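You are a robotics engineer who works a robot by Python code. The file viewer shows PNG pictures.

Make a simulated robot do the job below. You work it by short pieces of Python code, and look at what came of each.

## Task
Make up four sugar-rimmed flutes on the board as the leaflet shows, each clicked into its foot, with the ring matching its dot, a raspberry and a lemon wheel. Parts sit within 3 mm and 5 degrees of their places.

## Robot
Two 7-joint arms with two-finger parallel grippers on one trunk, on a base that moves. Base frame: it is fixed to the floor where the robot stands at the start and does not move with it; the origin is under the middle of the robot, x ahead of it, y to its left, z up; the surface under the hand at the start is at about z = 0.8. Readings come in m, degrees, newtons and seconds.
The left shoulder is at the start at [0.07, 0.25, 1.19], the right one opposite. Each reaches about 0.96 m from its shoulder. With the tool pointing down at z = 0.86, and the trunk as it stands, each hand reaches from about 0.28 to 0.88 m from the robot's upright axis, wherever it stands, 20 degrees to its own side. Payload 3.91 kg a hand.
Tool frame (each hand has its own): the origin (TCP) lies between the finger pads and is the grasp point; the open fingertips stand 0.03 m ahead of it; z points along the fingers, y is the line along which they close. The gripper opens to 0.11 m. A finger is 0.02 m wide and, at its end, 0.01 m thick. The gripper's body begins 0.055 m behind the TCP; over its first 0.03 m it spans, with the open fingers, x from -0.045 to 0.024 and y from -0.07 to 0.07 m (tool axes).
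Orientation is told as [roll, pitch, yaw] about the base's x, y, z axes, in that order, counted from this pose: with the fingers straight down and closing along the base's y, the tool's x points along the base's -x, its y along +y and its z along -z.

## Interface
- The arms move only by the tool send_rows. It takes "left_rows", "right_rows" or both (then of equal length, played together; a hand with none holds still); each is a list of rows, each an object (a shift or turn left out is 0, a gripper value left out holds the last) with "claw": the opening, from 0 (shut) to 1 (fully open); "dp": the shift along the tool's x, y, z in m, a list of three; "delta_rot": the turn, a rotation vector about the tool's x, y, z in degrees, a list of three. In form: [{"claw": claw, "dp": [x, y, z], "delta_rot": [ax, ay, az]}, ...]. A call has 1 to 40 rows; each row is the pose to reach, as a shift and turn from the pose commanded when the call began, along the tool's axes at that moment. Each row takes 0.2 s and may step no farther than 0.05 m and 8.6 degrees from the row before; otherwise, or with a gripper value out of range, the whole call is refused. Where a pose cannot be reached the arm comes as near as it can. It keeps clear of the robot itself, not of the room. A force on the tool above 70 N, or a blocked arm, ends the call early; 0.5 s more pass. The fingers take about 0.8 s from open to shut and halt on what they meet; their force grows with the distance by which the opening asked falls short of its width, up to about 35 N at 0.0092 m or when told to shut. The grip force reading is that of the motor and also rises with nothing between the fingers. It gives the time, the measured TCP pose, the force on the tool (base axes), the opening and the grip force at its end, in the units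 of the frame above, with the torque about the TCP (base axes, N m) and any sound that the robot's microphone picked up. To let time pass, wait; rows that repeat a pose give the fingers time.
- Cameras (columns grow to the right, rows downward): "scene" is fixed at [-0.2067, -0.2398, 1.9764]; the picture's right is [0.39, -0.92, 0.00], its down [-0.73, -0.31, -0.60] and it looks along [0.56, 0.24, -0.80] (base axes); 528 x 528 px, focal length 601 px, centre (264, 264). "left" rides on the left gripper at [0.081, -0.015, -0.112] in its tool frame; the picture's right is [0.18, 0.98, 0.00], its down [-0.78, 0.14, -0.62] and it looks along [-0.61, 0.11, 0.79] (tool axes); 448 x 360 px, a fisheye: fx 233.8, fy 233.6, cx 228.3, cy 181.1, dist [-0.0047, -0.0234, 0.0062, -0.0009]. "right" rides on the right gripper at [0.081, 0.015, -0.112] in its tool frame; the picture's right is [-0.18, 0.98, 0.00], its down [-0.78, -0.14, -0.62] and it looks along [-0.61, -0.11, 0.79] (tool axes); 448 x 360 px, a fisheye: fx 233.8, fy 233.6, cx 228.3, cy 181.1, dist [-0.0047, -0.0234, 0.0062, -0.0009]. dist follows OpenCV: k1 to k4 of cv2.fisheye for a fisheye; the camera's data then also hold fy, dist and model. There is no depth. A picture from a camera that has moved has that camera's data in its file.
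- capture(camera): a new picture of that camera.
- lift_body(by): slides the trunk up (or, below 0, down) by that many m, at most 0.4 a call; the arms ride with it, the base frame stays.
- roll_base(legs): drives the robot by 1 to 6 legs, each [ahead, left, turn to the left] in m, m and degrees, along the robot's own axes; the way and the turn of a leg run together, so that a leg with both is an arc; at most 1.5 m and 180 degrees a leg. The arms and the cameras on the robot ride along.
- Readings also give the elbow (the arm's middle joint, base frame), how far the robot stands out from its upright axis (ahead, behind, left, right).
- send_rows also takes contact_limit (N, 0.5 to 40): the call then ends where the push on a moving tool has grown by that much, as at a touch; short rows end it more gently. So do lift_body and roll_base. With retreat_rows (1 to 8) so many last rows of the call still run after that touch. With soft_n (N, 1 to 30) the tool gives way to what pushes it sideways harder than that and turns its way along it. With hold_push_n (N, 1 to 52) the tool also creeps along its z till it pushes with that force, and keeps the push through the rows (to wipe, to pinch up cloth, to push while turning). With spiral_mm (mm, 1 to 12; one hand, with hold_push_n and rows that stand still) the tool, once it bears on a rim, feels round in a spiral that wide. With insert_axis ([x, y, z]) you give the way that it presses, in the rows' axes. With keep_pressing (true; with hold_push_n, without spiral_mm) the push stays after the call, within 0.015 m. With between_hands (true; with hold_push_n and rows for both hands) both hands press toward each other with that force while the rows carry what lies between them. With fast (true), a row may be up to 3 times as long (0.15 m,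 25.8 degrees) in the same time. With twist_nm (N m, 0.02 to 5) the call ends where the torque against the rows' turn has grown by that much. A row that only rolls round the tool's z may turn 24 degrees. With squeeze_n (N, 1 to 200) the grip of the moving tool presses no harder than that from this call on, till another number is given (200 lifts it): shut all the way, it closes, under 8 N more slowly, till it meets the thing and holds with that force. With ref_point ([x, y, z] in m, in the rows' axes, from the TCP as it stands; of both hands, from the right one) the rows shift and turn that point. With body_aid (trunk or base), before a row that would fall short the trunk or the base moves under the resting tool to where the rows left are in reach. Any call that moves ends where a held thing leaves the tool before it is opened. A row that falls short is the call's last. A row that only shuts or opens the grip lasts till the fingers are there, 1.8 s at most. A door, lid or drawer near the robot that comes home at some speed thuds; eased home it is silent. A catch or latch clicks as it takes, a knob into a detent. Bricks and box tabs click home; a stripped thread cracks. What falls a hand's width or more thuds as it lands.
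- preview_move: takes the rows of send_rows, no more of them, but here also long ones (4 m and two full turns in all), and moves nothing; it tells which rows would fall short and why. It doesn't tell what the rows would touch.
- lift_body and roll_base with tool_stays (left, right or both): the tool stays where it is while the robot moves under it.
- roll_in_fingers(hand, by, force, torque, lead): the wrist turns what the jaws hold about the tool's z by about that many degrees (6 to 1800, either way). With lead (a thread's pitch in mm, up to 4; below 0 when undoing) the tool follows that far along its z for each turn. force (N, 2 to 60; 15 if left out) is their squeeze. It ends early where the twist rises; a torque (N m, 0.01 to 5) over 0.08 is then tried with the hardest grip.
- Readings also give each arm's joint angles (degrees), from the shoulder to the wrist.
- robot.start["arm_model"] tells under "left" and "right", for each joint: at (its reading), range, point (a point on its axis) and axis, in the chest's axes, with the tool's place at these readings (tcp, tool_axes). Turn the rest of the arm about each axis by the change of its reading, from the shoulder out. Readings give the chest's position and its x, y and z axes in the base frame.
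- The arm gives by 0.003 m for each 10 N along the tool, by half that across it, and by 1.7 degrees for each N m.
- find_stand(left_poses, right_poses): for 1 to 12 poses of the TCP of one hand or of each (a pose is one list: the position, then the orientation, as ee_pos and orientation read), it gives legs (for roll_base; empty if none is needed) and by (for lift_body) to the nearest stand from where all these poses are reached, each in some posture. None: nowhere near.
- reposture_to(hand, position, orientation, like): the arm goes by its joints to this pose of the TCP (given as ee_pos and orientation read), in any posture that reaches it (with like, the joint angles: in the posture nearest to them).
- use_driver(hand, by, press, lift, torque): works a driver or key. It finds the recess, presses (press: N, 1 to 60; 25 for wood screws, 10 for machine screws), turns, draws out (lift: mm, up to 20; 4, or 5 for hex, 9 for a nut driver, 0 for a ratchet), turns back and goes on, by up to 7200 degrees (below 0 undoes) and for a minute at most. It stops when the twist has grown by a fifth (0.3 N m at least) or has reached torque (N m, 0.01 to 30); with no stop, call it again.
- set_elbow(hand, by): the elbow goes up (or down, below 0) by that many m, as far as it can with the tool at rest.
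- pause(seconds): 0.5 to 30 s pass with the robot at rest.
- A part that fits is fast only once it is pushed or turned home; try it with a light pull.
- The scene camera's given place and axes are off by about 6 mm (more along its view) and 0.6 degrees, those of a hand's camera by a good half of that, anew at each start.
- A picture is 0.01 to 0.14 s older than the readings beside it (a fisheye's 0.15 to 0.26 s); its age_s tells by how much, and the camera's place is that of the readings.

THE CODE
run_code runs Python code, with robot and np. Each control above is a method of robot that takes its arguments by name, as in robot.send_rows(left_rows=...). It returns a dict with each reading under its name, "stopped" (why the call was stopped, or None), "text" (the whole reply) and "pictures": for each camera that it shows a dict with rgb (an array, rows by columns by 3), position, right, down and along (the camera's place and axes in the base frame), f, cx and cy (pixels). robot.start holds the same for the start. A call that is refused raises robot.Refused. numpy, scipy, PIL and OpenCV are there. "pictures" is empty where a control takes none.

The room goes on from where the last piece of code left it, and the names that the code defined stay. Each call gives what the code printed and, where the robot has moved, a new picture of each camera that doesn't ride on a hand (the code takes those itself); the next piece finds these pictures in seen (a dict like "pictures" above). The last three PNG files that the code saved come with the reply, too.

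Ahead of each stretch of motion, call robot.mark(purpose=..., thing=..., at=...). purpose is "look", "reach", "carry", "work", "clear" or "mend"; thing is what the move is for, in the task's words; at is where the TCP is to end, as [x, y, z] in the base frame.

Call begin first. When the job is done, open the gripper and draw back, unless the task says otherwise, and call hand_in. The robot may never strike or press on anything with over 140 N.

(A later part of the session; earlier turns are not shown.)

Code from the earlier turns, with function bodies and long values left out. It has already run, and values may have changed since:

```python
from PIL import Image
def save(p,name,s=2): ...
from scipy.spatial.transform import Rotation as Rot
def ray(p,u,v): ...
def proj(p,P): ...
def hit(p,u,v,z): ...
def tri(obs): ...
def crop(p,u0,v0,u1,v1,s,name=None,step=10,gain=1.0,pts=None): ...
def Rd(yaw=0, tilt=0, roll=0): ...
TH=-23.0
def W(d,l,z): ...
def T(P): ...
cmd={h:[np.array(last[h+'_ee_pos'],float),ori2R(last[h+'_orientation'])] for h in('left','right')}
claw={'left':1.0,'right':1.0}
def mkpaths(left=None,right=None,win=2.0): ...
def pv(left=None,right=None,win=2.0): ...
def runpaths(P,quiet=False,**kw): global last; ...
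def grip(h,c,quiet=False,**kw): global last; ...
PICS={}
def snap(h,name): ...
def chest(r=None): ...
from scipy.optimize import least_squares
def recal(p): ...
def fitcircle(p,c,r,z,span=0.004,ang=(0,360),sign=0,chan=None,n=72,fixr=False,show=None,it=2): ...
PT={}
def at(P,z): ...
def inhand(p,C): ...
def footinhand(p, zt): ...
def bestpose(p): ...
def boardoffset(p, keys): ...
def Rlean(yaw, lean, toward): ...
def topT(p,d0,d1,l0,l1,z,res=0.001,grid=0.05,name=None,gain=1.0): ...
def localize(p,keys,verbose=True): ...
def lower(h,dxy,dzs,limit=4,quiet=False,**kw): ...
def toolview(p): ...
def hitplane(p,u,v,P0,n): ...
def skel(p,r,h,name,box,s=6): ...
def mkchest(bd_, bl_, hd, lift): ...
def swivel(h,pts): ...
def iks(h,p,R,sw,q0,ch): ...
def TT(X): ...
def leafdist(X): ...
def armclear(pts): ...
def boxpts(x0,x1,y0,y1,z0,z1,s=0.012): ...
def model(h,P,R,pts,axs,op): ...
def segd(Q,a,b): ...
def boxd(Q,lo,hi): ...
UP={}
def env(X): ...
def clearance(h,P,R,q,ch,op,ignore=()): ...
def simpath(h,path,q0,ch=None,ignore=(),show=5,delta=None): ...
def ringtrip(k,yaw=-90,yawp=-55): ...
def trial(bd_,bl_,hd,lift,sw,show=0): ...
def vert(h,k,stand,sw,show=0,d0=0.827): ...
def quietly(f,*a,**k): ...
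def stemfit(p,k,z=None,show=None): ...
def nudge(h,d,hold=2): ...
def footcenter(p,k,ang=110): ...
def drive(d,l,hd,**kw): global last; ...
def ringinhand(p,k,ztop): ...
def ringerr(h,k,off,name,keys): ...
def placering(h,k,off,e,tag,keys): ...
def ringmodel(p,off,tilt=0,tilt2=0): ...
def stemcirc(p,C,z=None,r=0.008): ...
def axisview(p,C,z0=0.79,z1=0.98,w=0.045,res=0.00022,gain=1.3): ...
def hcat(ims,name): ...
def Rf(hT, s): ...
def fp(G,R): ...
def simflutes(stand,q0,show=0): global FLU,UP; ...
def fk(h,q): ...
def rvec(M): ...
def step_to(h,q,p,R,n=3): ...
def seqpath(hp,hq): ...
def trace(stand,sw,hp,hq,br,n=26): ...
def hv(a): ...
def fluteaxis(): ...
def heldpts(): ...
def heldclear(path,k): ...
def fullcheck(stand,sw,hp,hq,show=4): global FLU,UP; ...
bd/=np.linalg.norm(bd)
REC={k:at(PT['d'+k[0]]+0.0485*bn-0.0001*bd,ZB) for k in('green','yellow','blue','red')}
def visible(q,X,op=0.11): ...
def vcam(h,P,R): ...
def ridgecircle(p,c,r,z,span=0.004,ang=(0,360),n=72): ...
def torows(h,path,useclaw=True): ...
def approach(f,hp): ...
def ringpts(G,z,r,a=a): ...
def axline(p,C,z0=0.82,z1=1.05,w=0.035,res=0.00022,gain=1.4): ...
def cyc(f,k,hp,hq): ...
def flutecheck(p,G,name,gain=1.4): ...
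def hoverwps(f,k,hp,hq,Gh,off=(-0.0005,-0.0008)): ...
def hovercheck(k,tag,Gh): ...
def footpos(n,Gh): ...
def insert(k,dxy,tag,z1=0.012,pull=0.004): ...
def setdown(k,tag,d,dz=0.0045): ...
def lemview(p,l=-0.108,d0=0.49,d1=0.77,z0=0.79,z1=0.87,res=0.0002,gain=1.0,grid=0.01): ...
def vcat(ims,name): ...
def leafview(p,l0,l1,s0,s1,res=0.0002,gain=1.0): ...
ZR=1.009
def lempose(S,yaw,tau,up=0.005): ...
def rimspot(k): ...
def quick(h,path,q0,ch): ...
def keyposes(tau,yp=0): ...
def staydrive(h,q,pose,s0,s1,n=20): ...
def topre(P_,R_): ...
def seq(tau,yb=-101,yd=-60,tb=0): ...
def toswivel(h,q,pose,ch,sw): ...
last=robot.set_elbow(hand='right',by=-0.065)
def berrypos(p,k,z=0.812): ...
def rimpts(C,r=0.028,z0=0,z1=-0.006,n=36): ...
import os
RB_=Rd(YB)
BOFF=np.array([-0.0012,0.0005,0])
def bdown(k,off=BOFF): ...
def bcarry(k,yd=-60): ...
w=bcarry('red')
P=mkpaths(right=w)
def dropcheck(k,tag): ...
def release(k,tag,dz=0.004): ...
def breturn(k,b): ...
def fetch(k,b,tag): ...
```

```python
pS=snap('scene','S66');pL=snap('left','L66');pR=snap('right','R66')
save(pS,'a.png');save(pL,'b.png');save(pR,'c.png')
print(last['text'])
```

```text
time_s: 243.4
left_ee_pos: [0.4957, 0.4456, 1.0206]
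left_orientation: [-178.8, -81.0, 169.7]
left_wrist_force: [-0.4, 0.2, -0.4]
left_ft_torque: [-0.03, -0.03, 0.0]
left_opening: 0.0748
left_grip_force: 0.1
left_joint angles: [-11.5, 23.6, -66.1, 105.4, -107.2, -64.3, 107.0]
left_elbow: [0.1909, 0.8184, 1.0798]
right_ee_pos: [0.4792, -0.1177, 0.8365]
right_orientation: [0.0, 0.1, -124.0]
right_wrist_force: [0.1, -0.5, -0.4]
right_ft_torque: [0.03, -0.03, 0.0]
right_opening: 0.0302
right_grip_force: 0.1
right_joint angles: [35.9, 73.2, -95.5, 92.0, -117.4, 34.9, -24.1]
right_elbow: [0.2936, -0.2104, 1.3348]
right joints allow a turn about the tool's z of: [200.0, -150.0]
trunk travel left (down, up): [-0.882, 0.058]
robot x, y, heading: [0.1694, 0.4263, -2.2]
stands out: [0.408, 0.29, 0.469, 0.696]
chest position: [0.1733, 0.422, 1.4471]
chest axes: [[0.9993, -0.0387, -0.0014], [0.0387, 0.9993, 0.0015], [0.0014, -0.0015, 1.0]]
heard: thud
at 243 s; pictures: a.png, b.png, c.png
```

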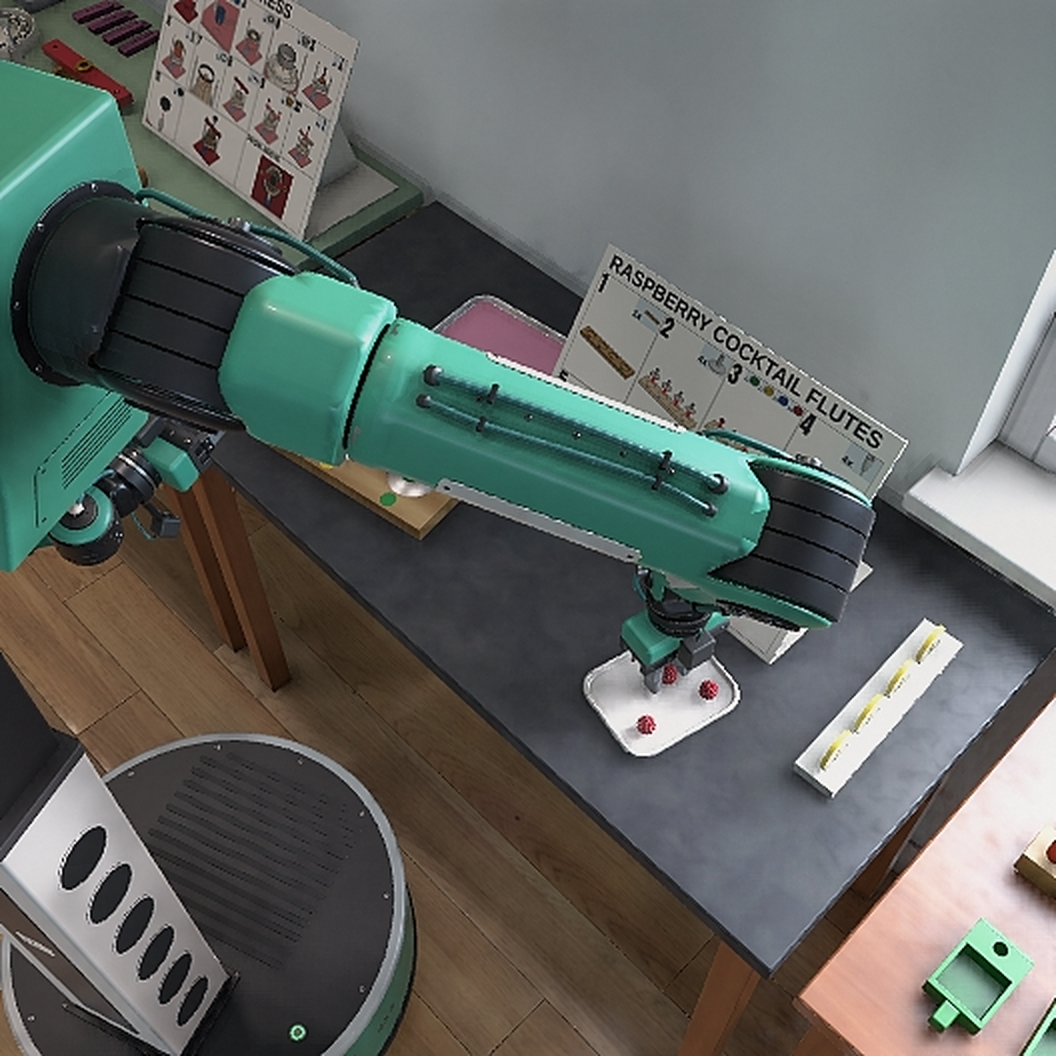

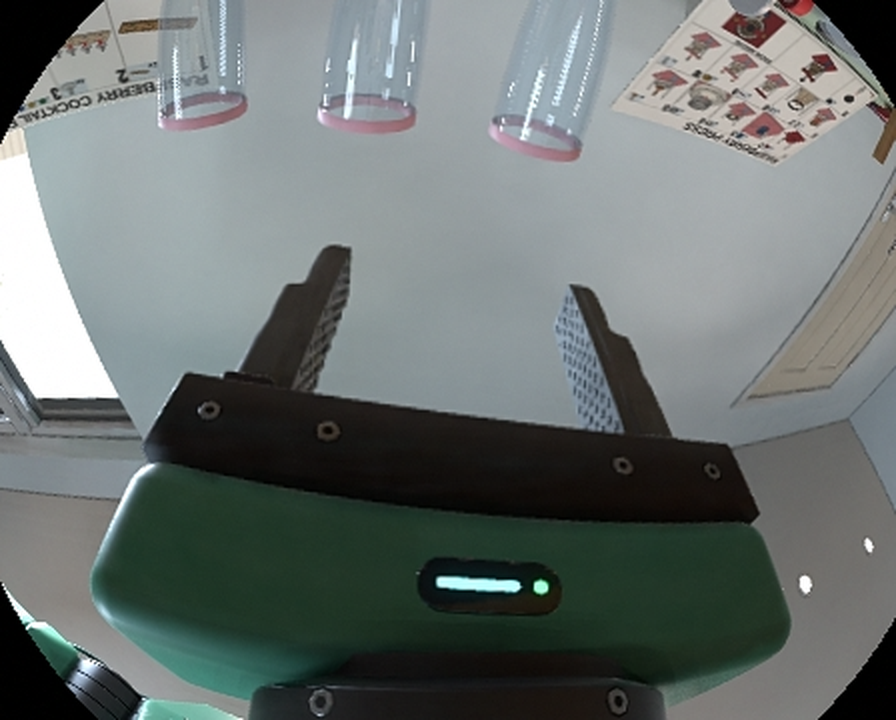

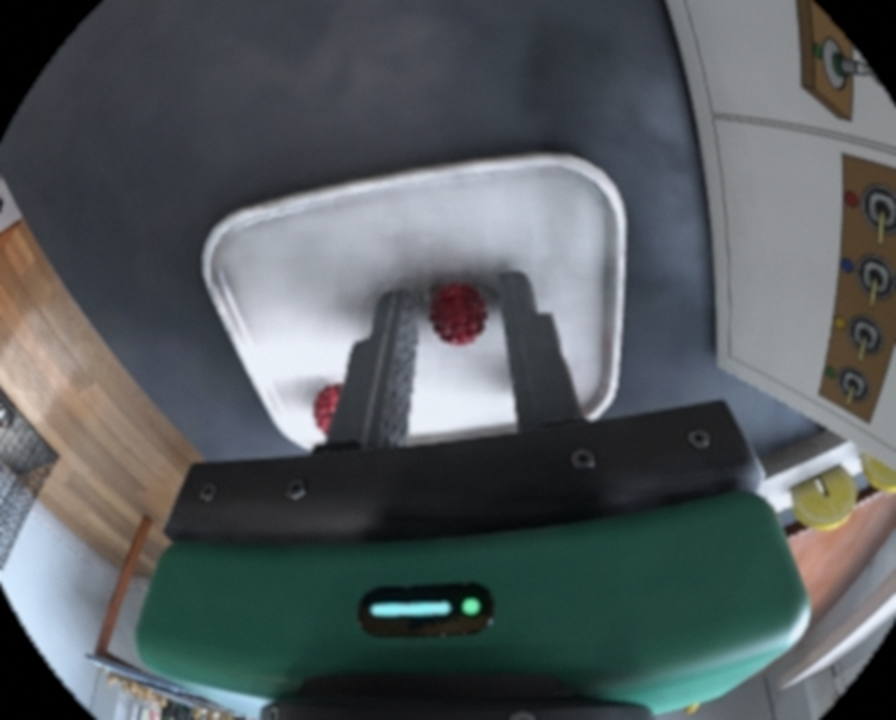

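```python
hcat([crop(PICS['L61'],330,0,448,100,6,gain=1.3),crop(pL,330,0,448,100,6,gain=1.3)],'a.png')
hcat([crop(PICS['Sd58'],0,40,190,230,4,gain=1.2),crop(pS,0,40,190,230,4,gain=1.2)],'b.png')
sv=cmd['right'];svc=claw['right'];cmd['right']=[PICS['Rr64']['bp'][0],PICS['Rr64']['bp'][1]];claw['right']=0.0245/0.11
Pq=mkpaths(right=breturn('red','b2'))['right'];cmd['right']=sv;claw['right']=svc
q=np.array([64.3,-3.1,-90.3,75.7,-115.5,85.0,-19.2])
for x in Pq[:10]:
    ch=chest();q=step_to('right',q,ch[1].T@(x[0]-ch[0]),ch[1].T@x[1]);print(np.round((x[0]-at(REC['red'],1.039))*1000),round(x[2]*110,1),np.round(q))
hcat([crop(PICS['L64'],300,20,380,130,8),crop(PICS['Lr64'],300,20,380,130,8)],'c.png')
```

```text
[-2.  0.  7.] 24.5 [  64.   -4.  -90.   75. -115.   85.  -20.]
[-2. -3. 23.] 24.5 [  66.   -3.  -89.   77. -114.   86.  -19.]
[ -7. -24.  39.] 24.5 [  67.    1.  -88.   82. -113.   88.  -18.]
[-15. -62.  45.] 24.8 [  67.    6.  -88.   89. -113.   89.  -16.]
[ -25. -103.   46.] 25.4 [  66.   12.  -88.   95. -113.   89.  -14.]
[ -34. -145.   46.] 26.1 [  66.   18.  -88.  101. -114.   89.  -12.]
[ -44. -186.   46.] 26.8 [  65.   25.  -87.  106. -114.   89.  -11.]
[ -53. -228.   46.] 27.4 [  64.   31.  -87.  111. -114.   88.  -10.]
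[ -63. -269.   46.] 28.1 [  64.   37.  -87.  114. -114.   87.  -10.]
[ -72. -310.   46.] 28.7 [  63.   43.  -87.  118. -114.   86.  -11.]
at 243 s; pictures: a.png, b.png, c.png
```

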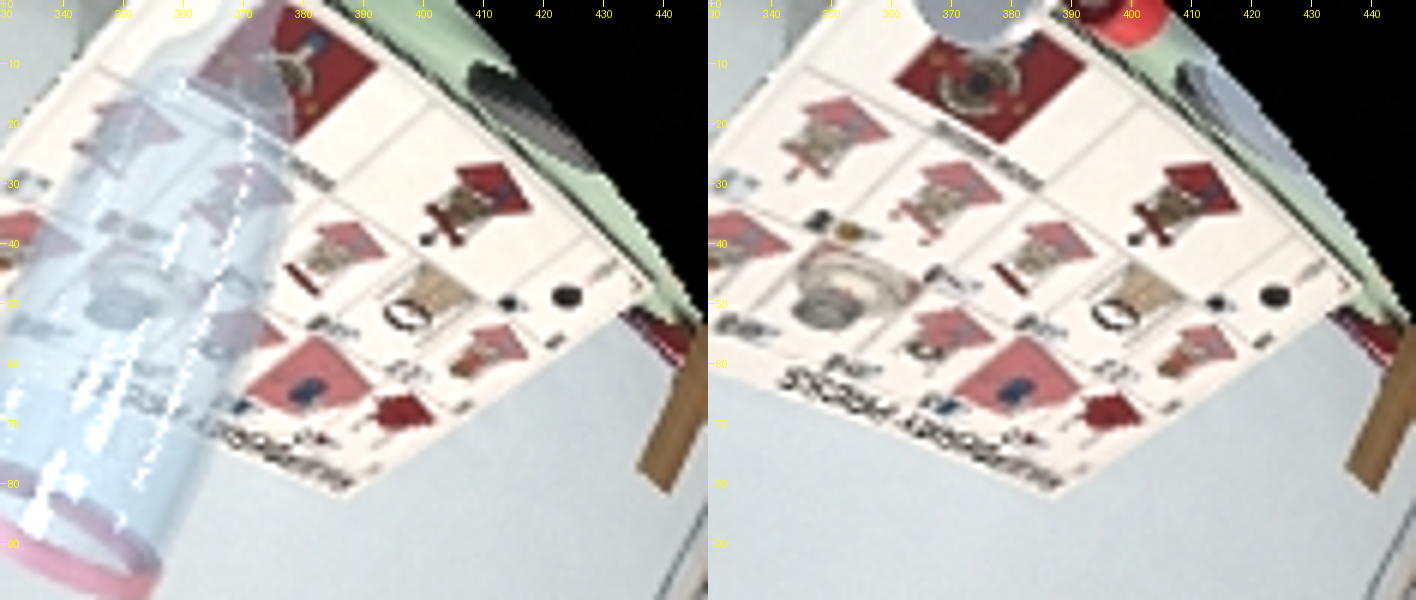

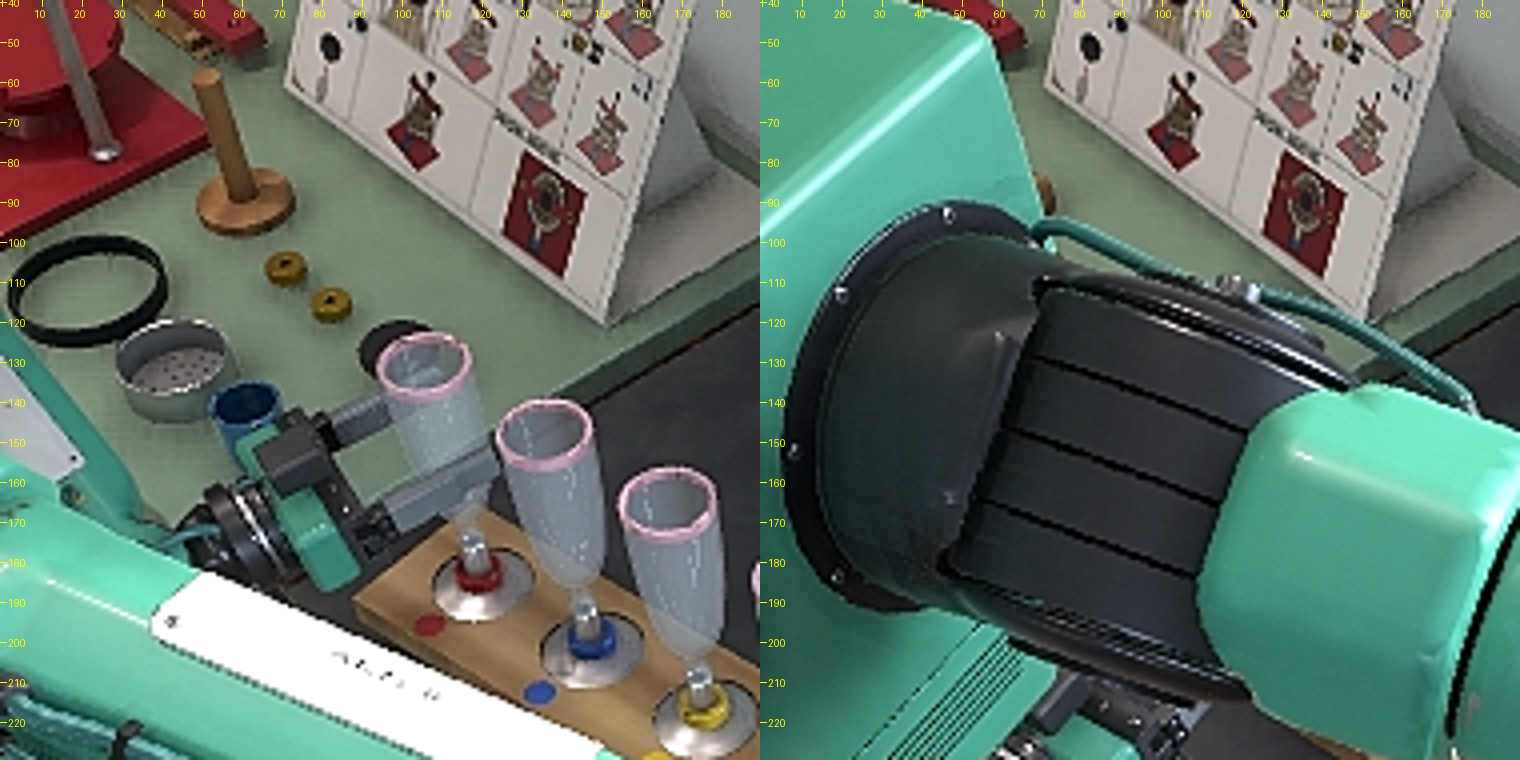

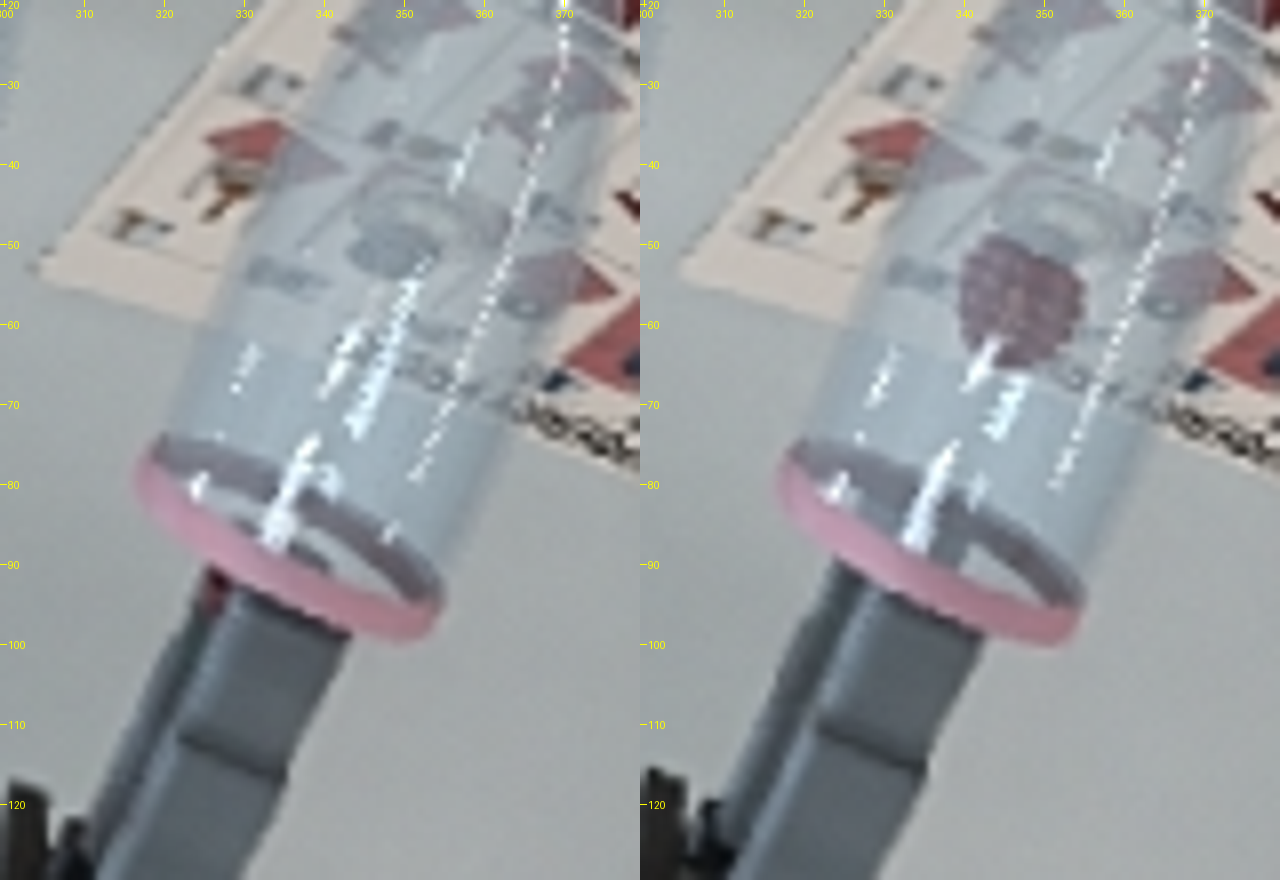

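```python
pL=PICS['L66'];print('camT',T(pL['position']))
for nm,(u,v) in dict(footedge=(374,7.5),ring=(399.5,7.5),ringc=(399,1),bowl1=(411,12),bowl2=(428,30)).items():
    d=T(ray(pL,u,v));print(nm,'heading %.1f elev %.1f'%(np.degrees(np.arctan2(d[1],d[0])),np.degrees(np.arcsin(d[2]))),[np.round(T(pL['position'])+d*(l-T(pL['position'])[1])/d[1],3).tolist() for l in(0.8,0.85,0.9,0.95)])
c=W(0.45,1.0,0.82)
for n,p in PICS.items():
    if 'hand' in p:
        uv=proj(p,c);v=c-p['position']
        if 0<uv[0]<448 and 0<uv[1]<360 and v@p['along']>0 and not(70<uv[0]<380 and uv[1]>190) and np.linalg.norm(v)<0.6: print(n,np.round(uv),'dist %.2f'%np.linalg.norm(v),end=' | ')
topT(PICS['S0'],0.25,0.85,0.72,1.25,0.80,0.0006,0.05,'a.png',1.2)
```

```text
camT [0.1892 0.565  0.9238]
footedge heading 44.0 elev -7.3 [[0.432, 0.8, 0.881], [0.484, 0.85, 0.872], [0.536, 0.9, 0.862], [0.587, 0.95, 0.853]]
ring heading 49.3 elev -10.5 [[0.391, 0.8, 0.866], [0.434, 0.85, 0.854], [0.477, 0.9, 0.842], [0.52, 0.95, 0.83]]
ringc heading 48.8 elev -12.0 [[0.395, 0.8, 0.858], [0.439, 0.85, 0.843], [0.483, 0.9, 0.829], [0.526, 0.95, 0.815]]
bowl1 heading 52.0 elev -11.0 [[0.372, 0.8, 0.866], [0.411, 0.85, 0.853], [0.45, 0.9, 0.841], [0.489, 0.95, 0.829]]
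bowl2 heading 56.9 elev -9.4 [[0.342, 0.8, 0.877], [0.375, 0.85, 0.868], [0.407, 0.9, 0.858], [0.44, 0.95, 0.848]]
L5 [427. 168.] dist 0.40 | L6 [442. 191.] dist 0.38 | L7 [446. 194.] dist 0.38 | L15 [396. 196.] dist 0.31 | L16 [397. 200.] dist 0.31 | L17 [400. 200.] dist 0.31 | L18 [371. 157.] dist 0.35 | L19 [371. 157.] dist 0.35 | L25 [215. 170.] dist 0.53 | L35 [309. 144.] dist 0.52 | L61 [439.  28.] dist 0.52 | L64 [439.  28.] dist 0.52 | Lr64 [439.  28.] dist 0.52 | L65 [439.  28.] dist 0.52 | L66 [439.  28.] dist 0.52 |
at 243 s; pictures: a.png
```

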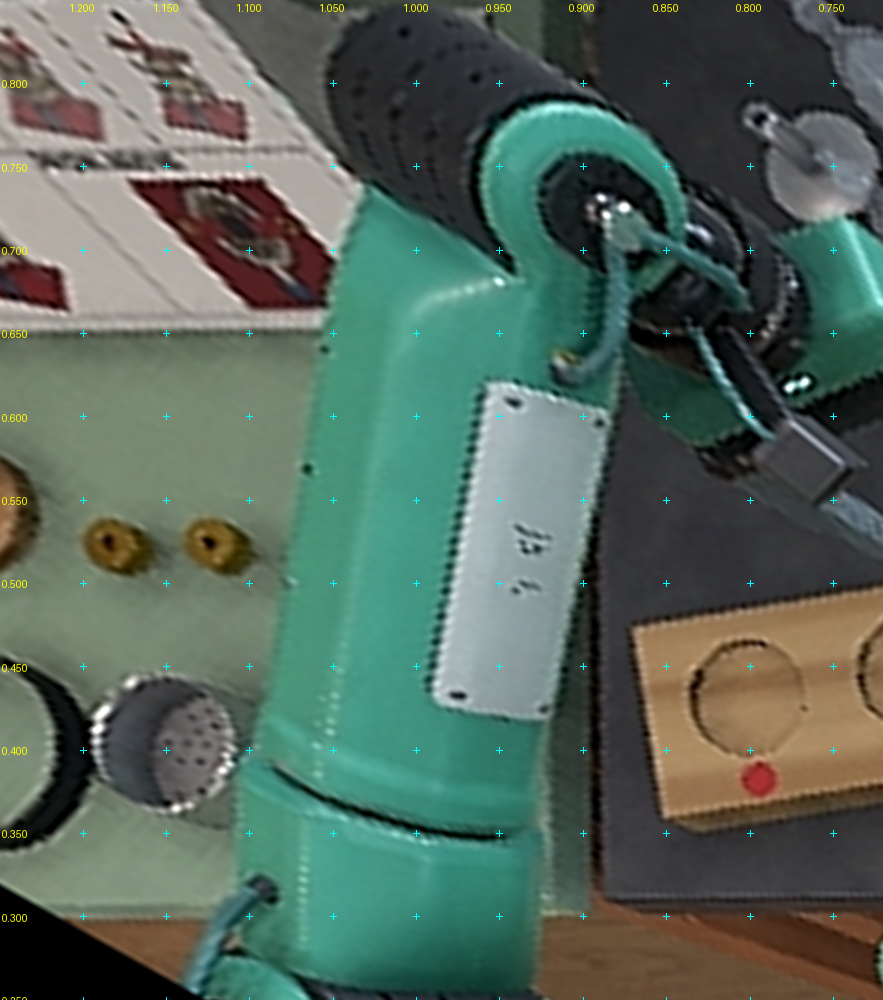

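```python
UP.pop('red',None)
p=snap('left','L67');cmd['left']=[p['bp'][0].copy(),p['bp'][1].copy()]
for yaw,tl in((110,-5),(100,0)):
    Rl=Rd(TH+yaw,tl);Pl=W(0.37,0.885,1.0)
    wl=[dict(p=W(0.29,0.74,1.04),R=Rd(TH+45,60)),dict(p=W(0.35,0.86,1.02),R=Rd(TH+yaw-15,tl+12),c=0.085),dict(p=Pl,R=Rl,v=0.02,w=6),dict(t=1.2)]
    P=mkpaths(left=wl);simpath('left',P['left'],last['left_joint angles'],show=6);r=pv(left=wl)
    q=vcam('left',Pl,Rl);print(visible(q,np.array([REC['red'],W(0.425,0.8,0.85),W(0.36,0.96,0.83),W(0.35,1.05,0.8),W(0.5,0.95,0.8),W(0.28,0.9,0.8)])))
```

```text
left rows 22 margin (1, 'j6', 17) end q [  13.  -11.   15.  103.  -10. -114.   72.] swivel -16  clear: ['finger-up_blue 0.066@5', 'body-up_blue 0.073@11', 'cam-up_blue 0.075@13', 'flange-up_blue 0.090@12', 'finger-up_yellow 0.096@1', 'wrist-up_blue 0.117@10']
rows 22 every row is in reach
(array([ True,  True,  True,  True,  True,  True]), array([[233.5665,  10.7681],
       [222.1468,  19.3343],
       [205.045 , 150.0469],
       [186.9974, 186.9745],
       [125.7836,  94.817 ],
       [273.249 , 134.4595]]))
left rows 21 margin (2, 'j6', 20) end q [  11.   -8.   10.  104.  -11. -113.   67.] swivel -11  clear: ['finger-up_blue 0.066@5', 'body-up_blue 0.074@11', 'cam-up_blue 0.074@13', 'flange-up_blue 0.090@12', 'finger-up_yellow 0.096@2', 'wrist-up_blue 0.117@10']
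rows 21 every row is in reach
(array([False,  True,  True,  True,  True,  True]), array([[218.5583,  -1.4362],
       [207.4607,  10.1861],
       [216.0797, 140.9912],
       [205.3964, 178.1237],
       [129.4375,  99.28  ],
       [282.8085, 115.1324]]))
at 243 s; pictures: scene
```

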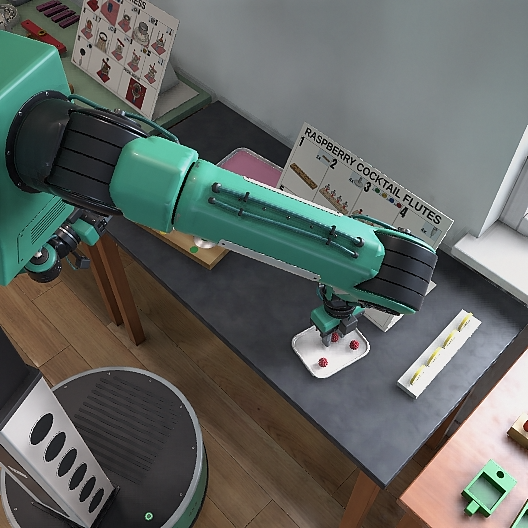

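```python
Rl=Rot.from_rotvec(np.radians(7)*np.array([np.sin(np.radians(TH+20)),-np.cos(np.radians(TH+20)),0])).as_matrix()@Rd(TH+108,-5);Pl=W(0.378,0.885,0.98)
print(Rl[:,2])
wl=[dict(p=W(0.29,0.74,1.03),R=Rd(TH+45,60)),dict(p=W(0.355,0.865,1.0),R=Rd(TH+90,12),c=0.085),dict(p=Pl,R=Rl,v=0.02,w=6),dict(t=1.2)]
P=mkpaths(left=wl);simpath('left',P['left'],last['left_joint angles'],show=6);r=pv(left=wl);assert 'short' not in r['text']
robot.mark(purpose='mend',thing='fallen flute',at=[float(x) for x in Pl])
r=runpaths(P)
pL=snap('left','L68');save(pL,'a.png',3)
topT(pL,0.25,0.60,0.74,1.12,0.83,0.0004,0.02,'b.png',1.1)
```

```text
[ 0.1137 -0.0932 -0.9891]
left rows 22 margin (6, 'j6', 15) end q [   9.  -10.   14.  104.   -6. -105.   72.] swivel -14  clear: ['cam-up_blue 0.057@13', 'finger-up_blue 0.066@5', 'body-up_blue 0.071@11', 'flange-up_blue 0.086@12', 'finger-up_yellow 0.096@1', 'wrist-up_blue 0.107@10']
rows 22 every row is in reach
t 247.9 stopped None
left p [0.6943 0.6658 0.9794] T [0.379  0.8842 0.9794] ori [-7.0, 4.5, 84.2] err mm [ 0.6 -1.2 -0.6] deg 0.30 
   F [0.6, 0.5, 0.1] tq [-0.03, 0.01, 0.02] open 0.0851 grip 0.0 q [8.3, -9.8, 13.3, 104.6, -5.1, -104.9, 72.7] elbowT [0.0626 0.6864 1.0582]
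  >> left joints allow a turn about the tool's z of: [310.0, 0.0]
  ** left joints allow a turn about the tool's z of [310.0, 0.0]
at 248 s; pictures: scene, a.png, b.png
```

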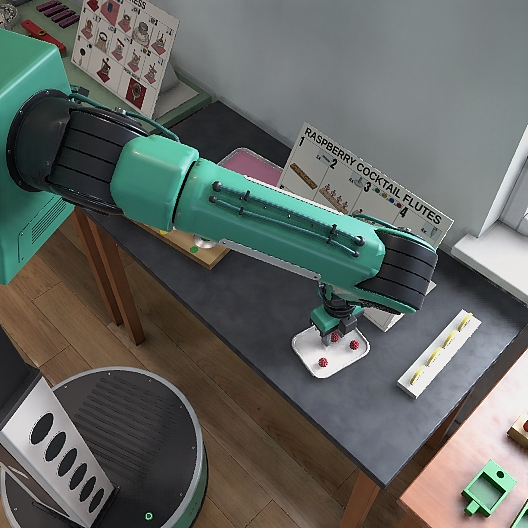

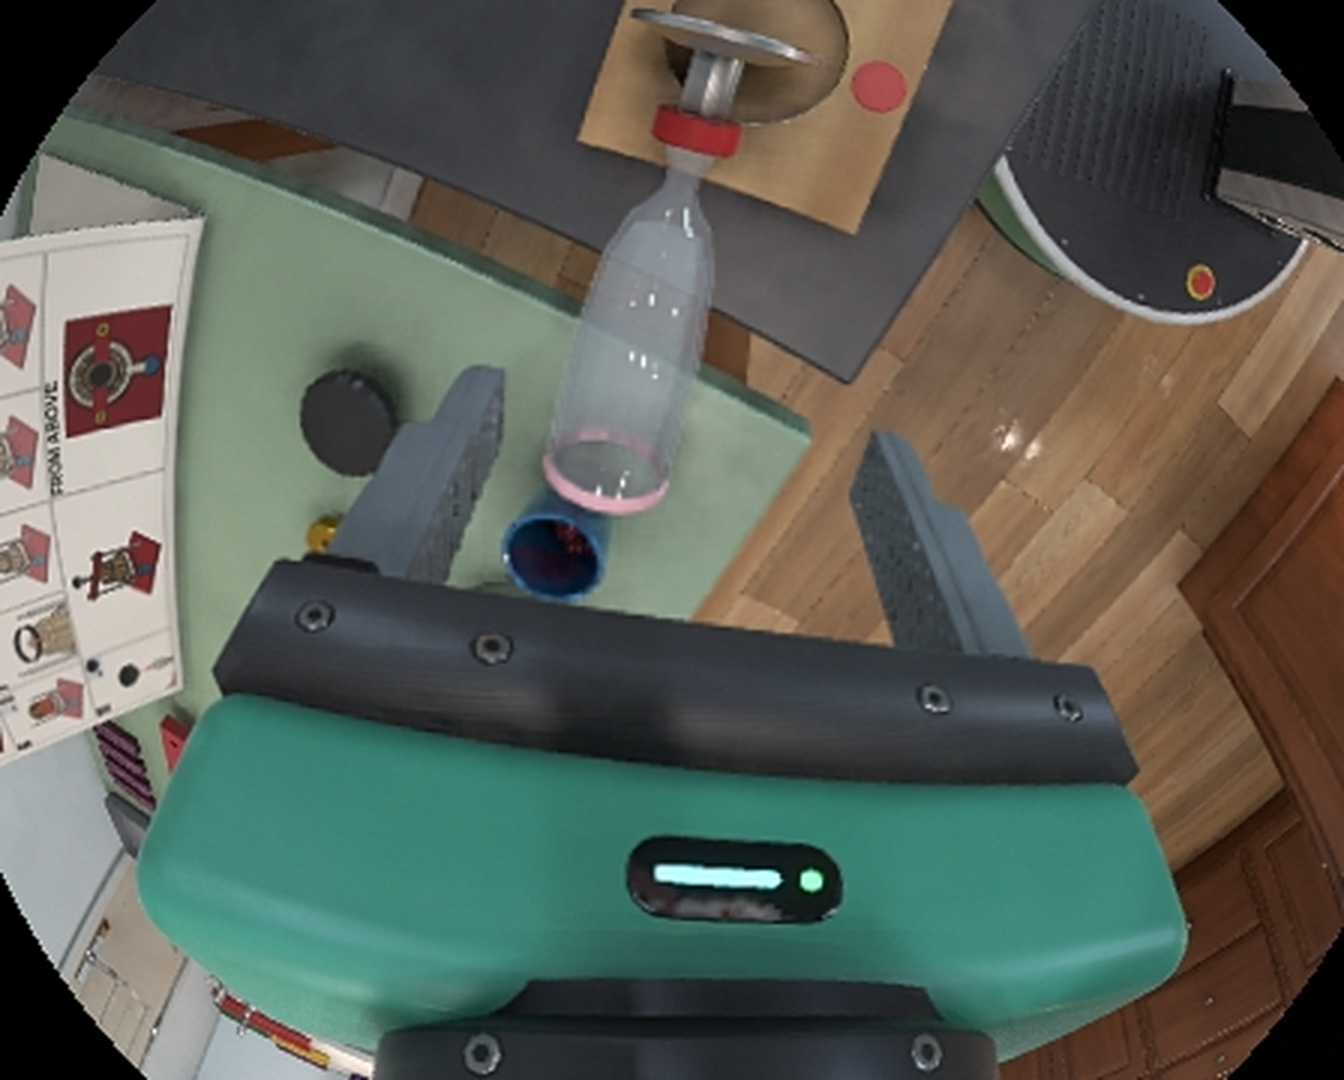

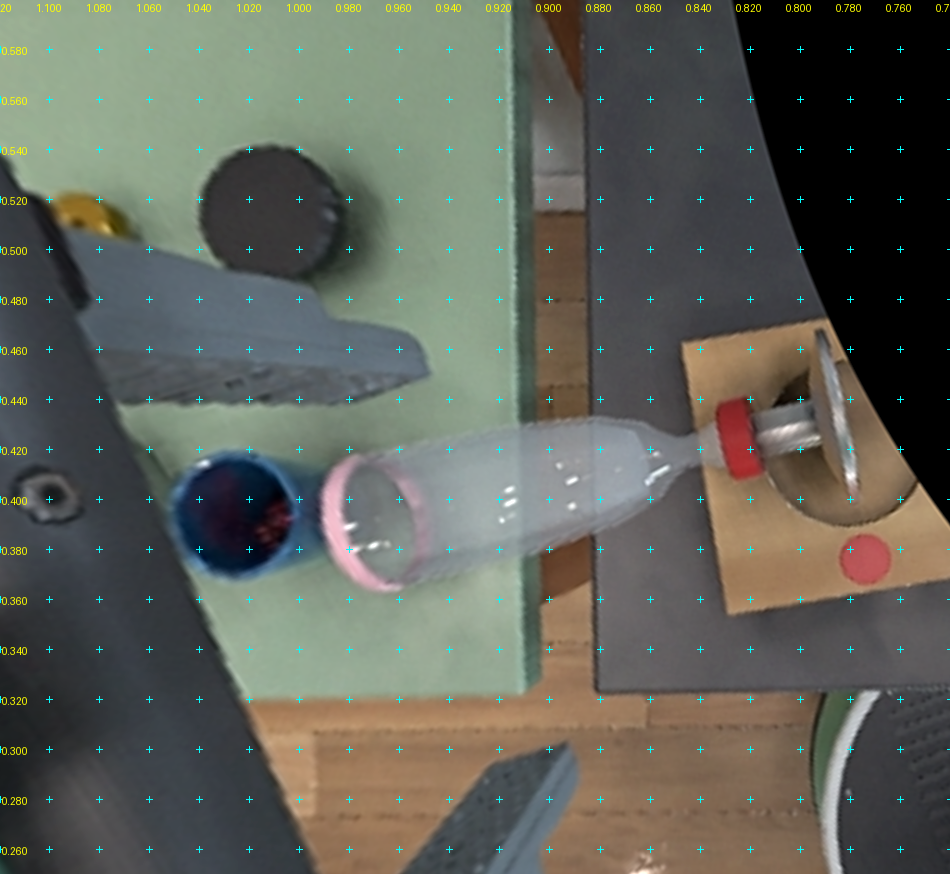

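```python
pL=PICS['L68'];ims=[crop(pL,155,150,215,210,11,gain=1.8)]
cup=W(0.39,1.03,0.83)
for n in('L25','L35','L18','L15'):
    p=PICS[n];uv=proj(p,cup);print(n,uv,T(p['position']))
    u,v=int(uv[0]),int(uv[1]);ims.append(crop(p,max(u-30,0),max(v-30,0),min(u+30,448),v+30,11,gain=1.8))
hcat(ims[:2],'t1.png');hcat(ims[2:4],'t2.png');vcat([Image.open('t1.png'),Image.open('t2.png')],'a.png');os.remove('t1.png');os.remove('t2.png')
hcat([crop(PICS['Sd58'],40,120,90,175,12,gain=1.6),crop(PICS['L25'],120,100,320,220,4,gain=1.2)],'b.png')
```

```text
L25 [238.6157 186.1971] [0.4721 0.6899 1.2476]
L35 [335.5784 152.9572] [0.5589 0.7261 1.2475]
L18 [406.6799 131.0172] [0.3503 0.7696 1.0655]
L15 [437.9004 168.2538] [0.3434 0.7634 0.991 ]
at 248 s; pictures: a.png, b.png
```

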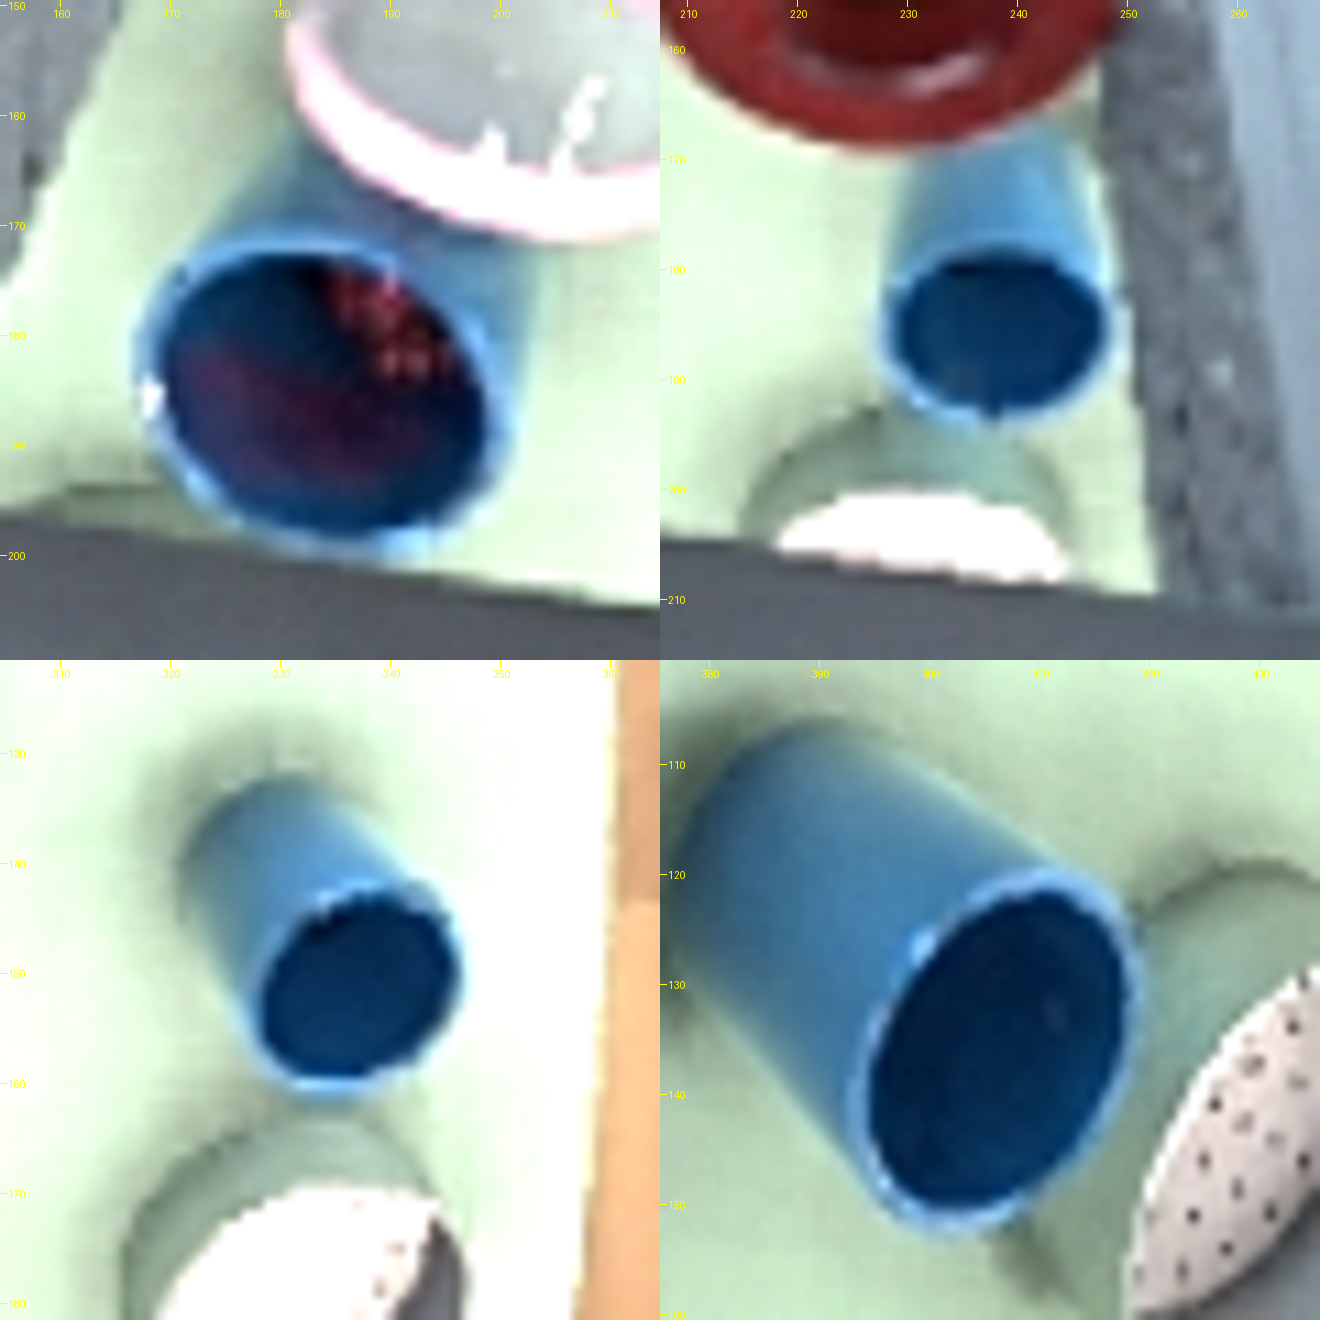

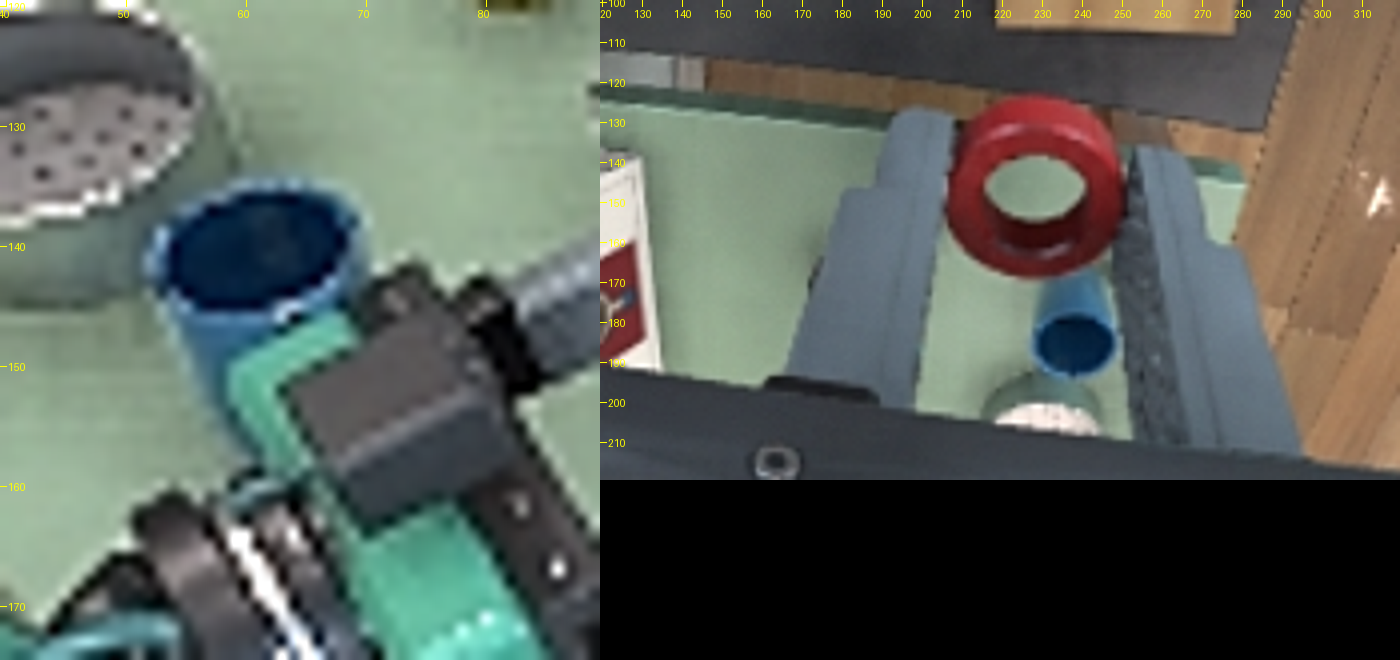

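```python
obs=[(PICS['L25'],238.2,185.8),(PICS['L35'],337.0,151.2),(PICS['L18'],405.8,136.0),(PICS['Sd58'],60.6,140.5)]
X,res=tri(obs);print('cup mouth before',T(X),res)
zc=X[2]
for n in('L25','L35','L18','L68'):
    p=PICS[n];c0_=X if n!='L68' else hit(p,183.8,185.3,zc)
    C,rr,res=fitcircle(p,c0_,0.019,zc,0.004,sign=1,chan=[0.3,1,0.7]);print(n,'inner',T(C),rr,res)
# base of the cup in L18
p=PICS['L18']
def ringw(C,r,ax=(0,0,1),n=36):
    ax=np.array(ax,float);u=np.cross(ax,[0.3,0.1,1] if abs(ax[2])<0.9 else [1,0,0]);u/=np.linalg.norm(u);v=np.cross(ax,u);t=np.linspace(0,2*np.pi,n,endpoint=False)
    return C+r*(np.outer(np.cos(t),u)+np.outer(np.sin(t),v))
pts=np.vstack([ringw(X,0.022),ringw(at(X,0.80),0.019)])
hcat([crop(p,365,95,430,160,10,pts=proj(p,pts),gain=1.3),crop(PICS['L68'],155,140,220,205,10,pts=proj(PICS['L68'],pts),gain=1.3)],'a.png')
crop(PICS['L68'],170,0,300,180,7,'b.png',gain=1.1)
```

```text
cup mouth before [0.3939 1.014  0.8476] [array([ 0.4, -0.2]), array([-0.1,  0.3]), array([0. , 0.2]), array([0.1, 0.1])]
L25 inner [0.3943 1.0147 0.8476] 0.021381926518665474 0.0004191060330860101
L35 inner [0.3928 1.0146 0.8476] 0.021871592360665514 0.00046154906174866077
L18 inner [0.3937 1.016  0.8476] 0.021553481096408266 0.00014496129080393078
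L68 inner [0.3943 1.0126 0.8476] 0.021118722342111387 0.00020910358492062198
at 248 s; pictures: a.png, b.png
```

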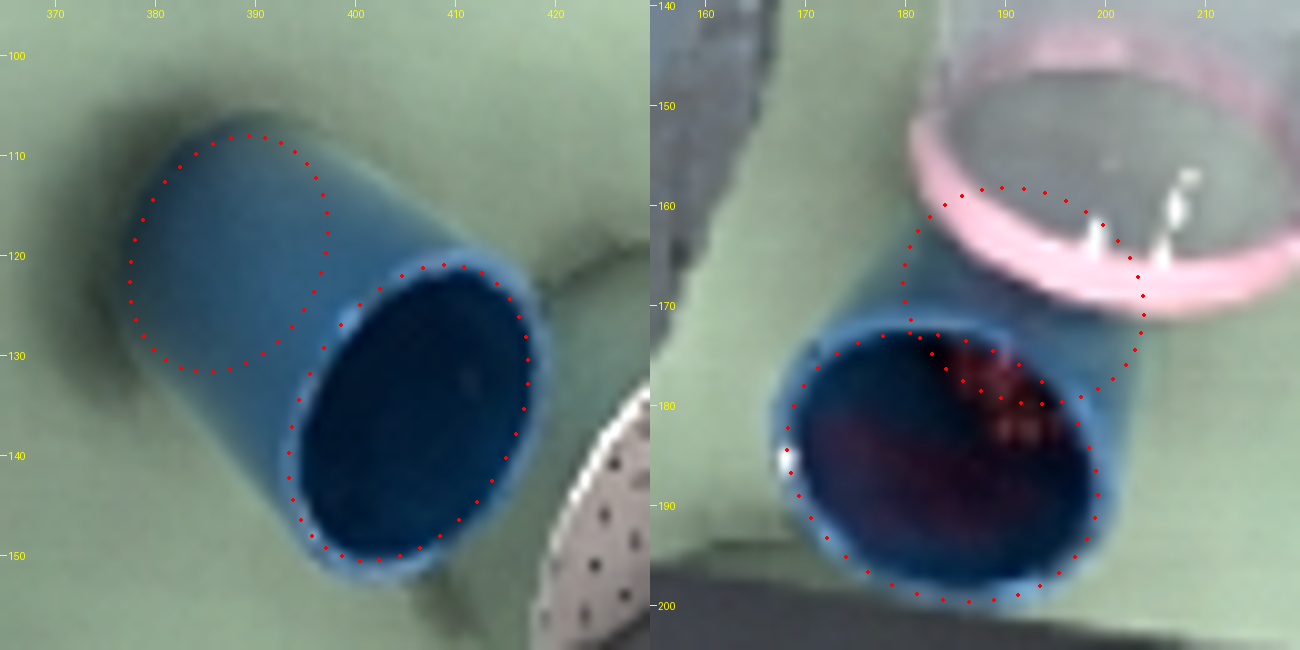

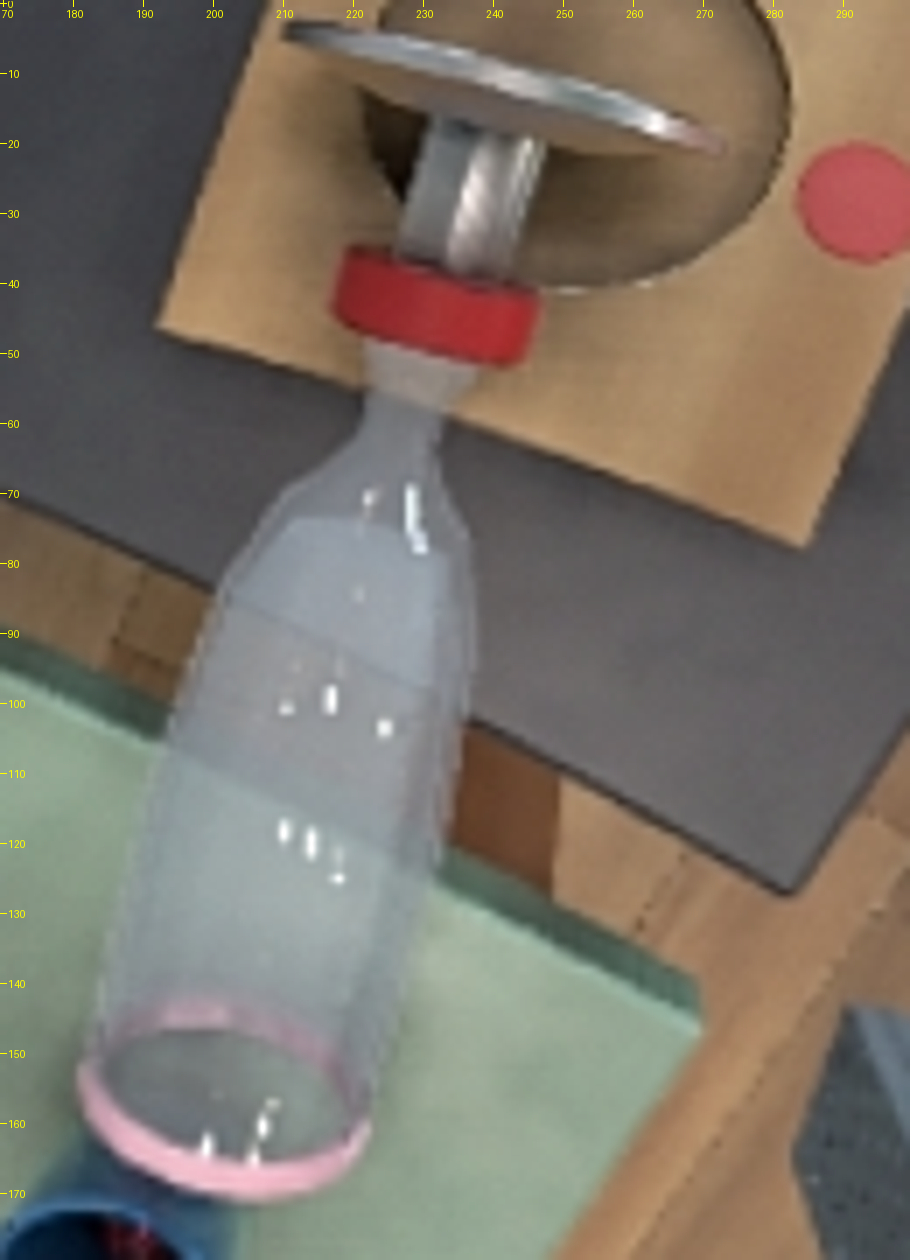

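```python
p=PICS['L68'];p2=PICS['L66']
print('green table corner',T(tri([(p,269.7,146.7),(PICS['L25'],279.8,144.5)])[0]),tri([(p,269.7,146.7),(PICS['L25'],279.8,144.5)])[1])
LEN=1.009-0.8185   # foot sole to rim
def fl(x):
    a=hv(x[3])*np.cos(np.radians(x[4]))+np.array([0,0,np.sin(np.radians(x[4]))]);return W(*x[:3]),a
def curvedist(pp,C,r,a,uv):
    q=proj(pp,ringw(C,r,a,720));return [np.min(np.linalg.norm(q-u,axis=1)) for u in uv]
def f(x):
    F,a=fl(x);o=[]
    q=proj(p,ringw(F+a*0.0015,0.033,a,720));o+=list(q[q[:,0].argmin()]-[209.6,4.5])+list(q[q[:,0].argmax()]-[273,20.3])
    o+=curvedist(p,F+a*LEN,0.028,a,np.array([(181,157),(185,163.5),(194,169),(205,170.8),(215,168.8),(221,164.5)]))
    o+=curvedist(p,F+a*(LEN-0.006),0.028,a,np.array([(198,141.8),(208,143.5),(190,143.5)]))
    o+=list(0.5*np.array(curvedist(p2,F+a*0.0015,0.033,a,np.array([(374,7.5),(366,3),(383,4)]))))
    return np.array(o)
s=least_squares(f,[0.432,0.79,0.851,104,-7],x_scale=[0.001]*3+[0.3]*2,diff_step=[0.001,0.0005,0.0005,0.002,0.02]);print(s.x,np.round(s.fun,1))
FF,FA=fl(s.x);print('foot',T(FF),'rim',T(FF+FA*LEN),'foot low z',FF[2]-0.033*np.cos(np.radians(s.x[4])),'rim low z',(FF+FA*LEN)[2]-0.028)
pts=np.vstack([ringw(FF+FA*h,r,FA,24) for h,r in((0.0015,0.033),(0.0428,0.008),(LEN,0.028),(0.0428+0.0925,0.026),(0.0428+0.053,0.0225))])
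hcat([crop(p,170,0,300,180,6,gain=1.1,pts=proj(p,pts)),crop(p2,350,0,448,60,6,pts=proj(p2,pts))],'a.png')
```

```text
green table corner [0.3122 0.9254 0.7903] [array([-0.6, -0.1]), array([ 0.4, -0. ])]
[  0.431    0.7866   0.8498 102.3728  -6.5797] [-0.2 -0.4  0.3  0.7  0.1  0.   0.2  0.3  0.7  0.2  0.1  0.1  0.9  0.4  0.1  0.8]
foot [0.431  0.7866 0.8498] rim [0.3905 0.9715 0.828 ] foot low z 0.8170331154159418 rim low z 0.799987282923366
at 248 s; pictures: a.png
```

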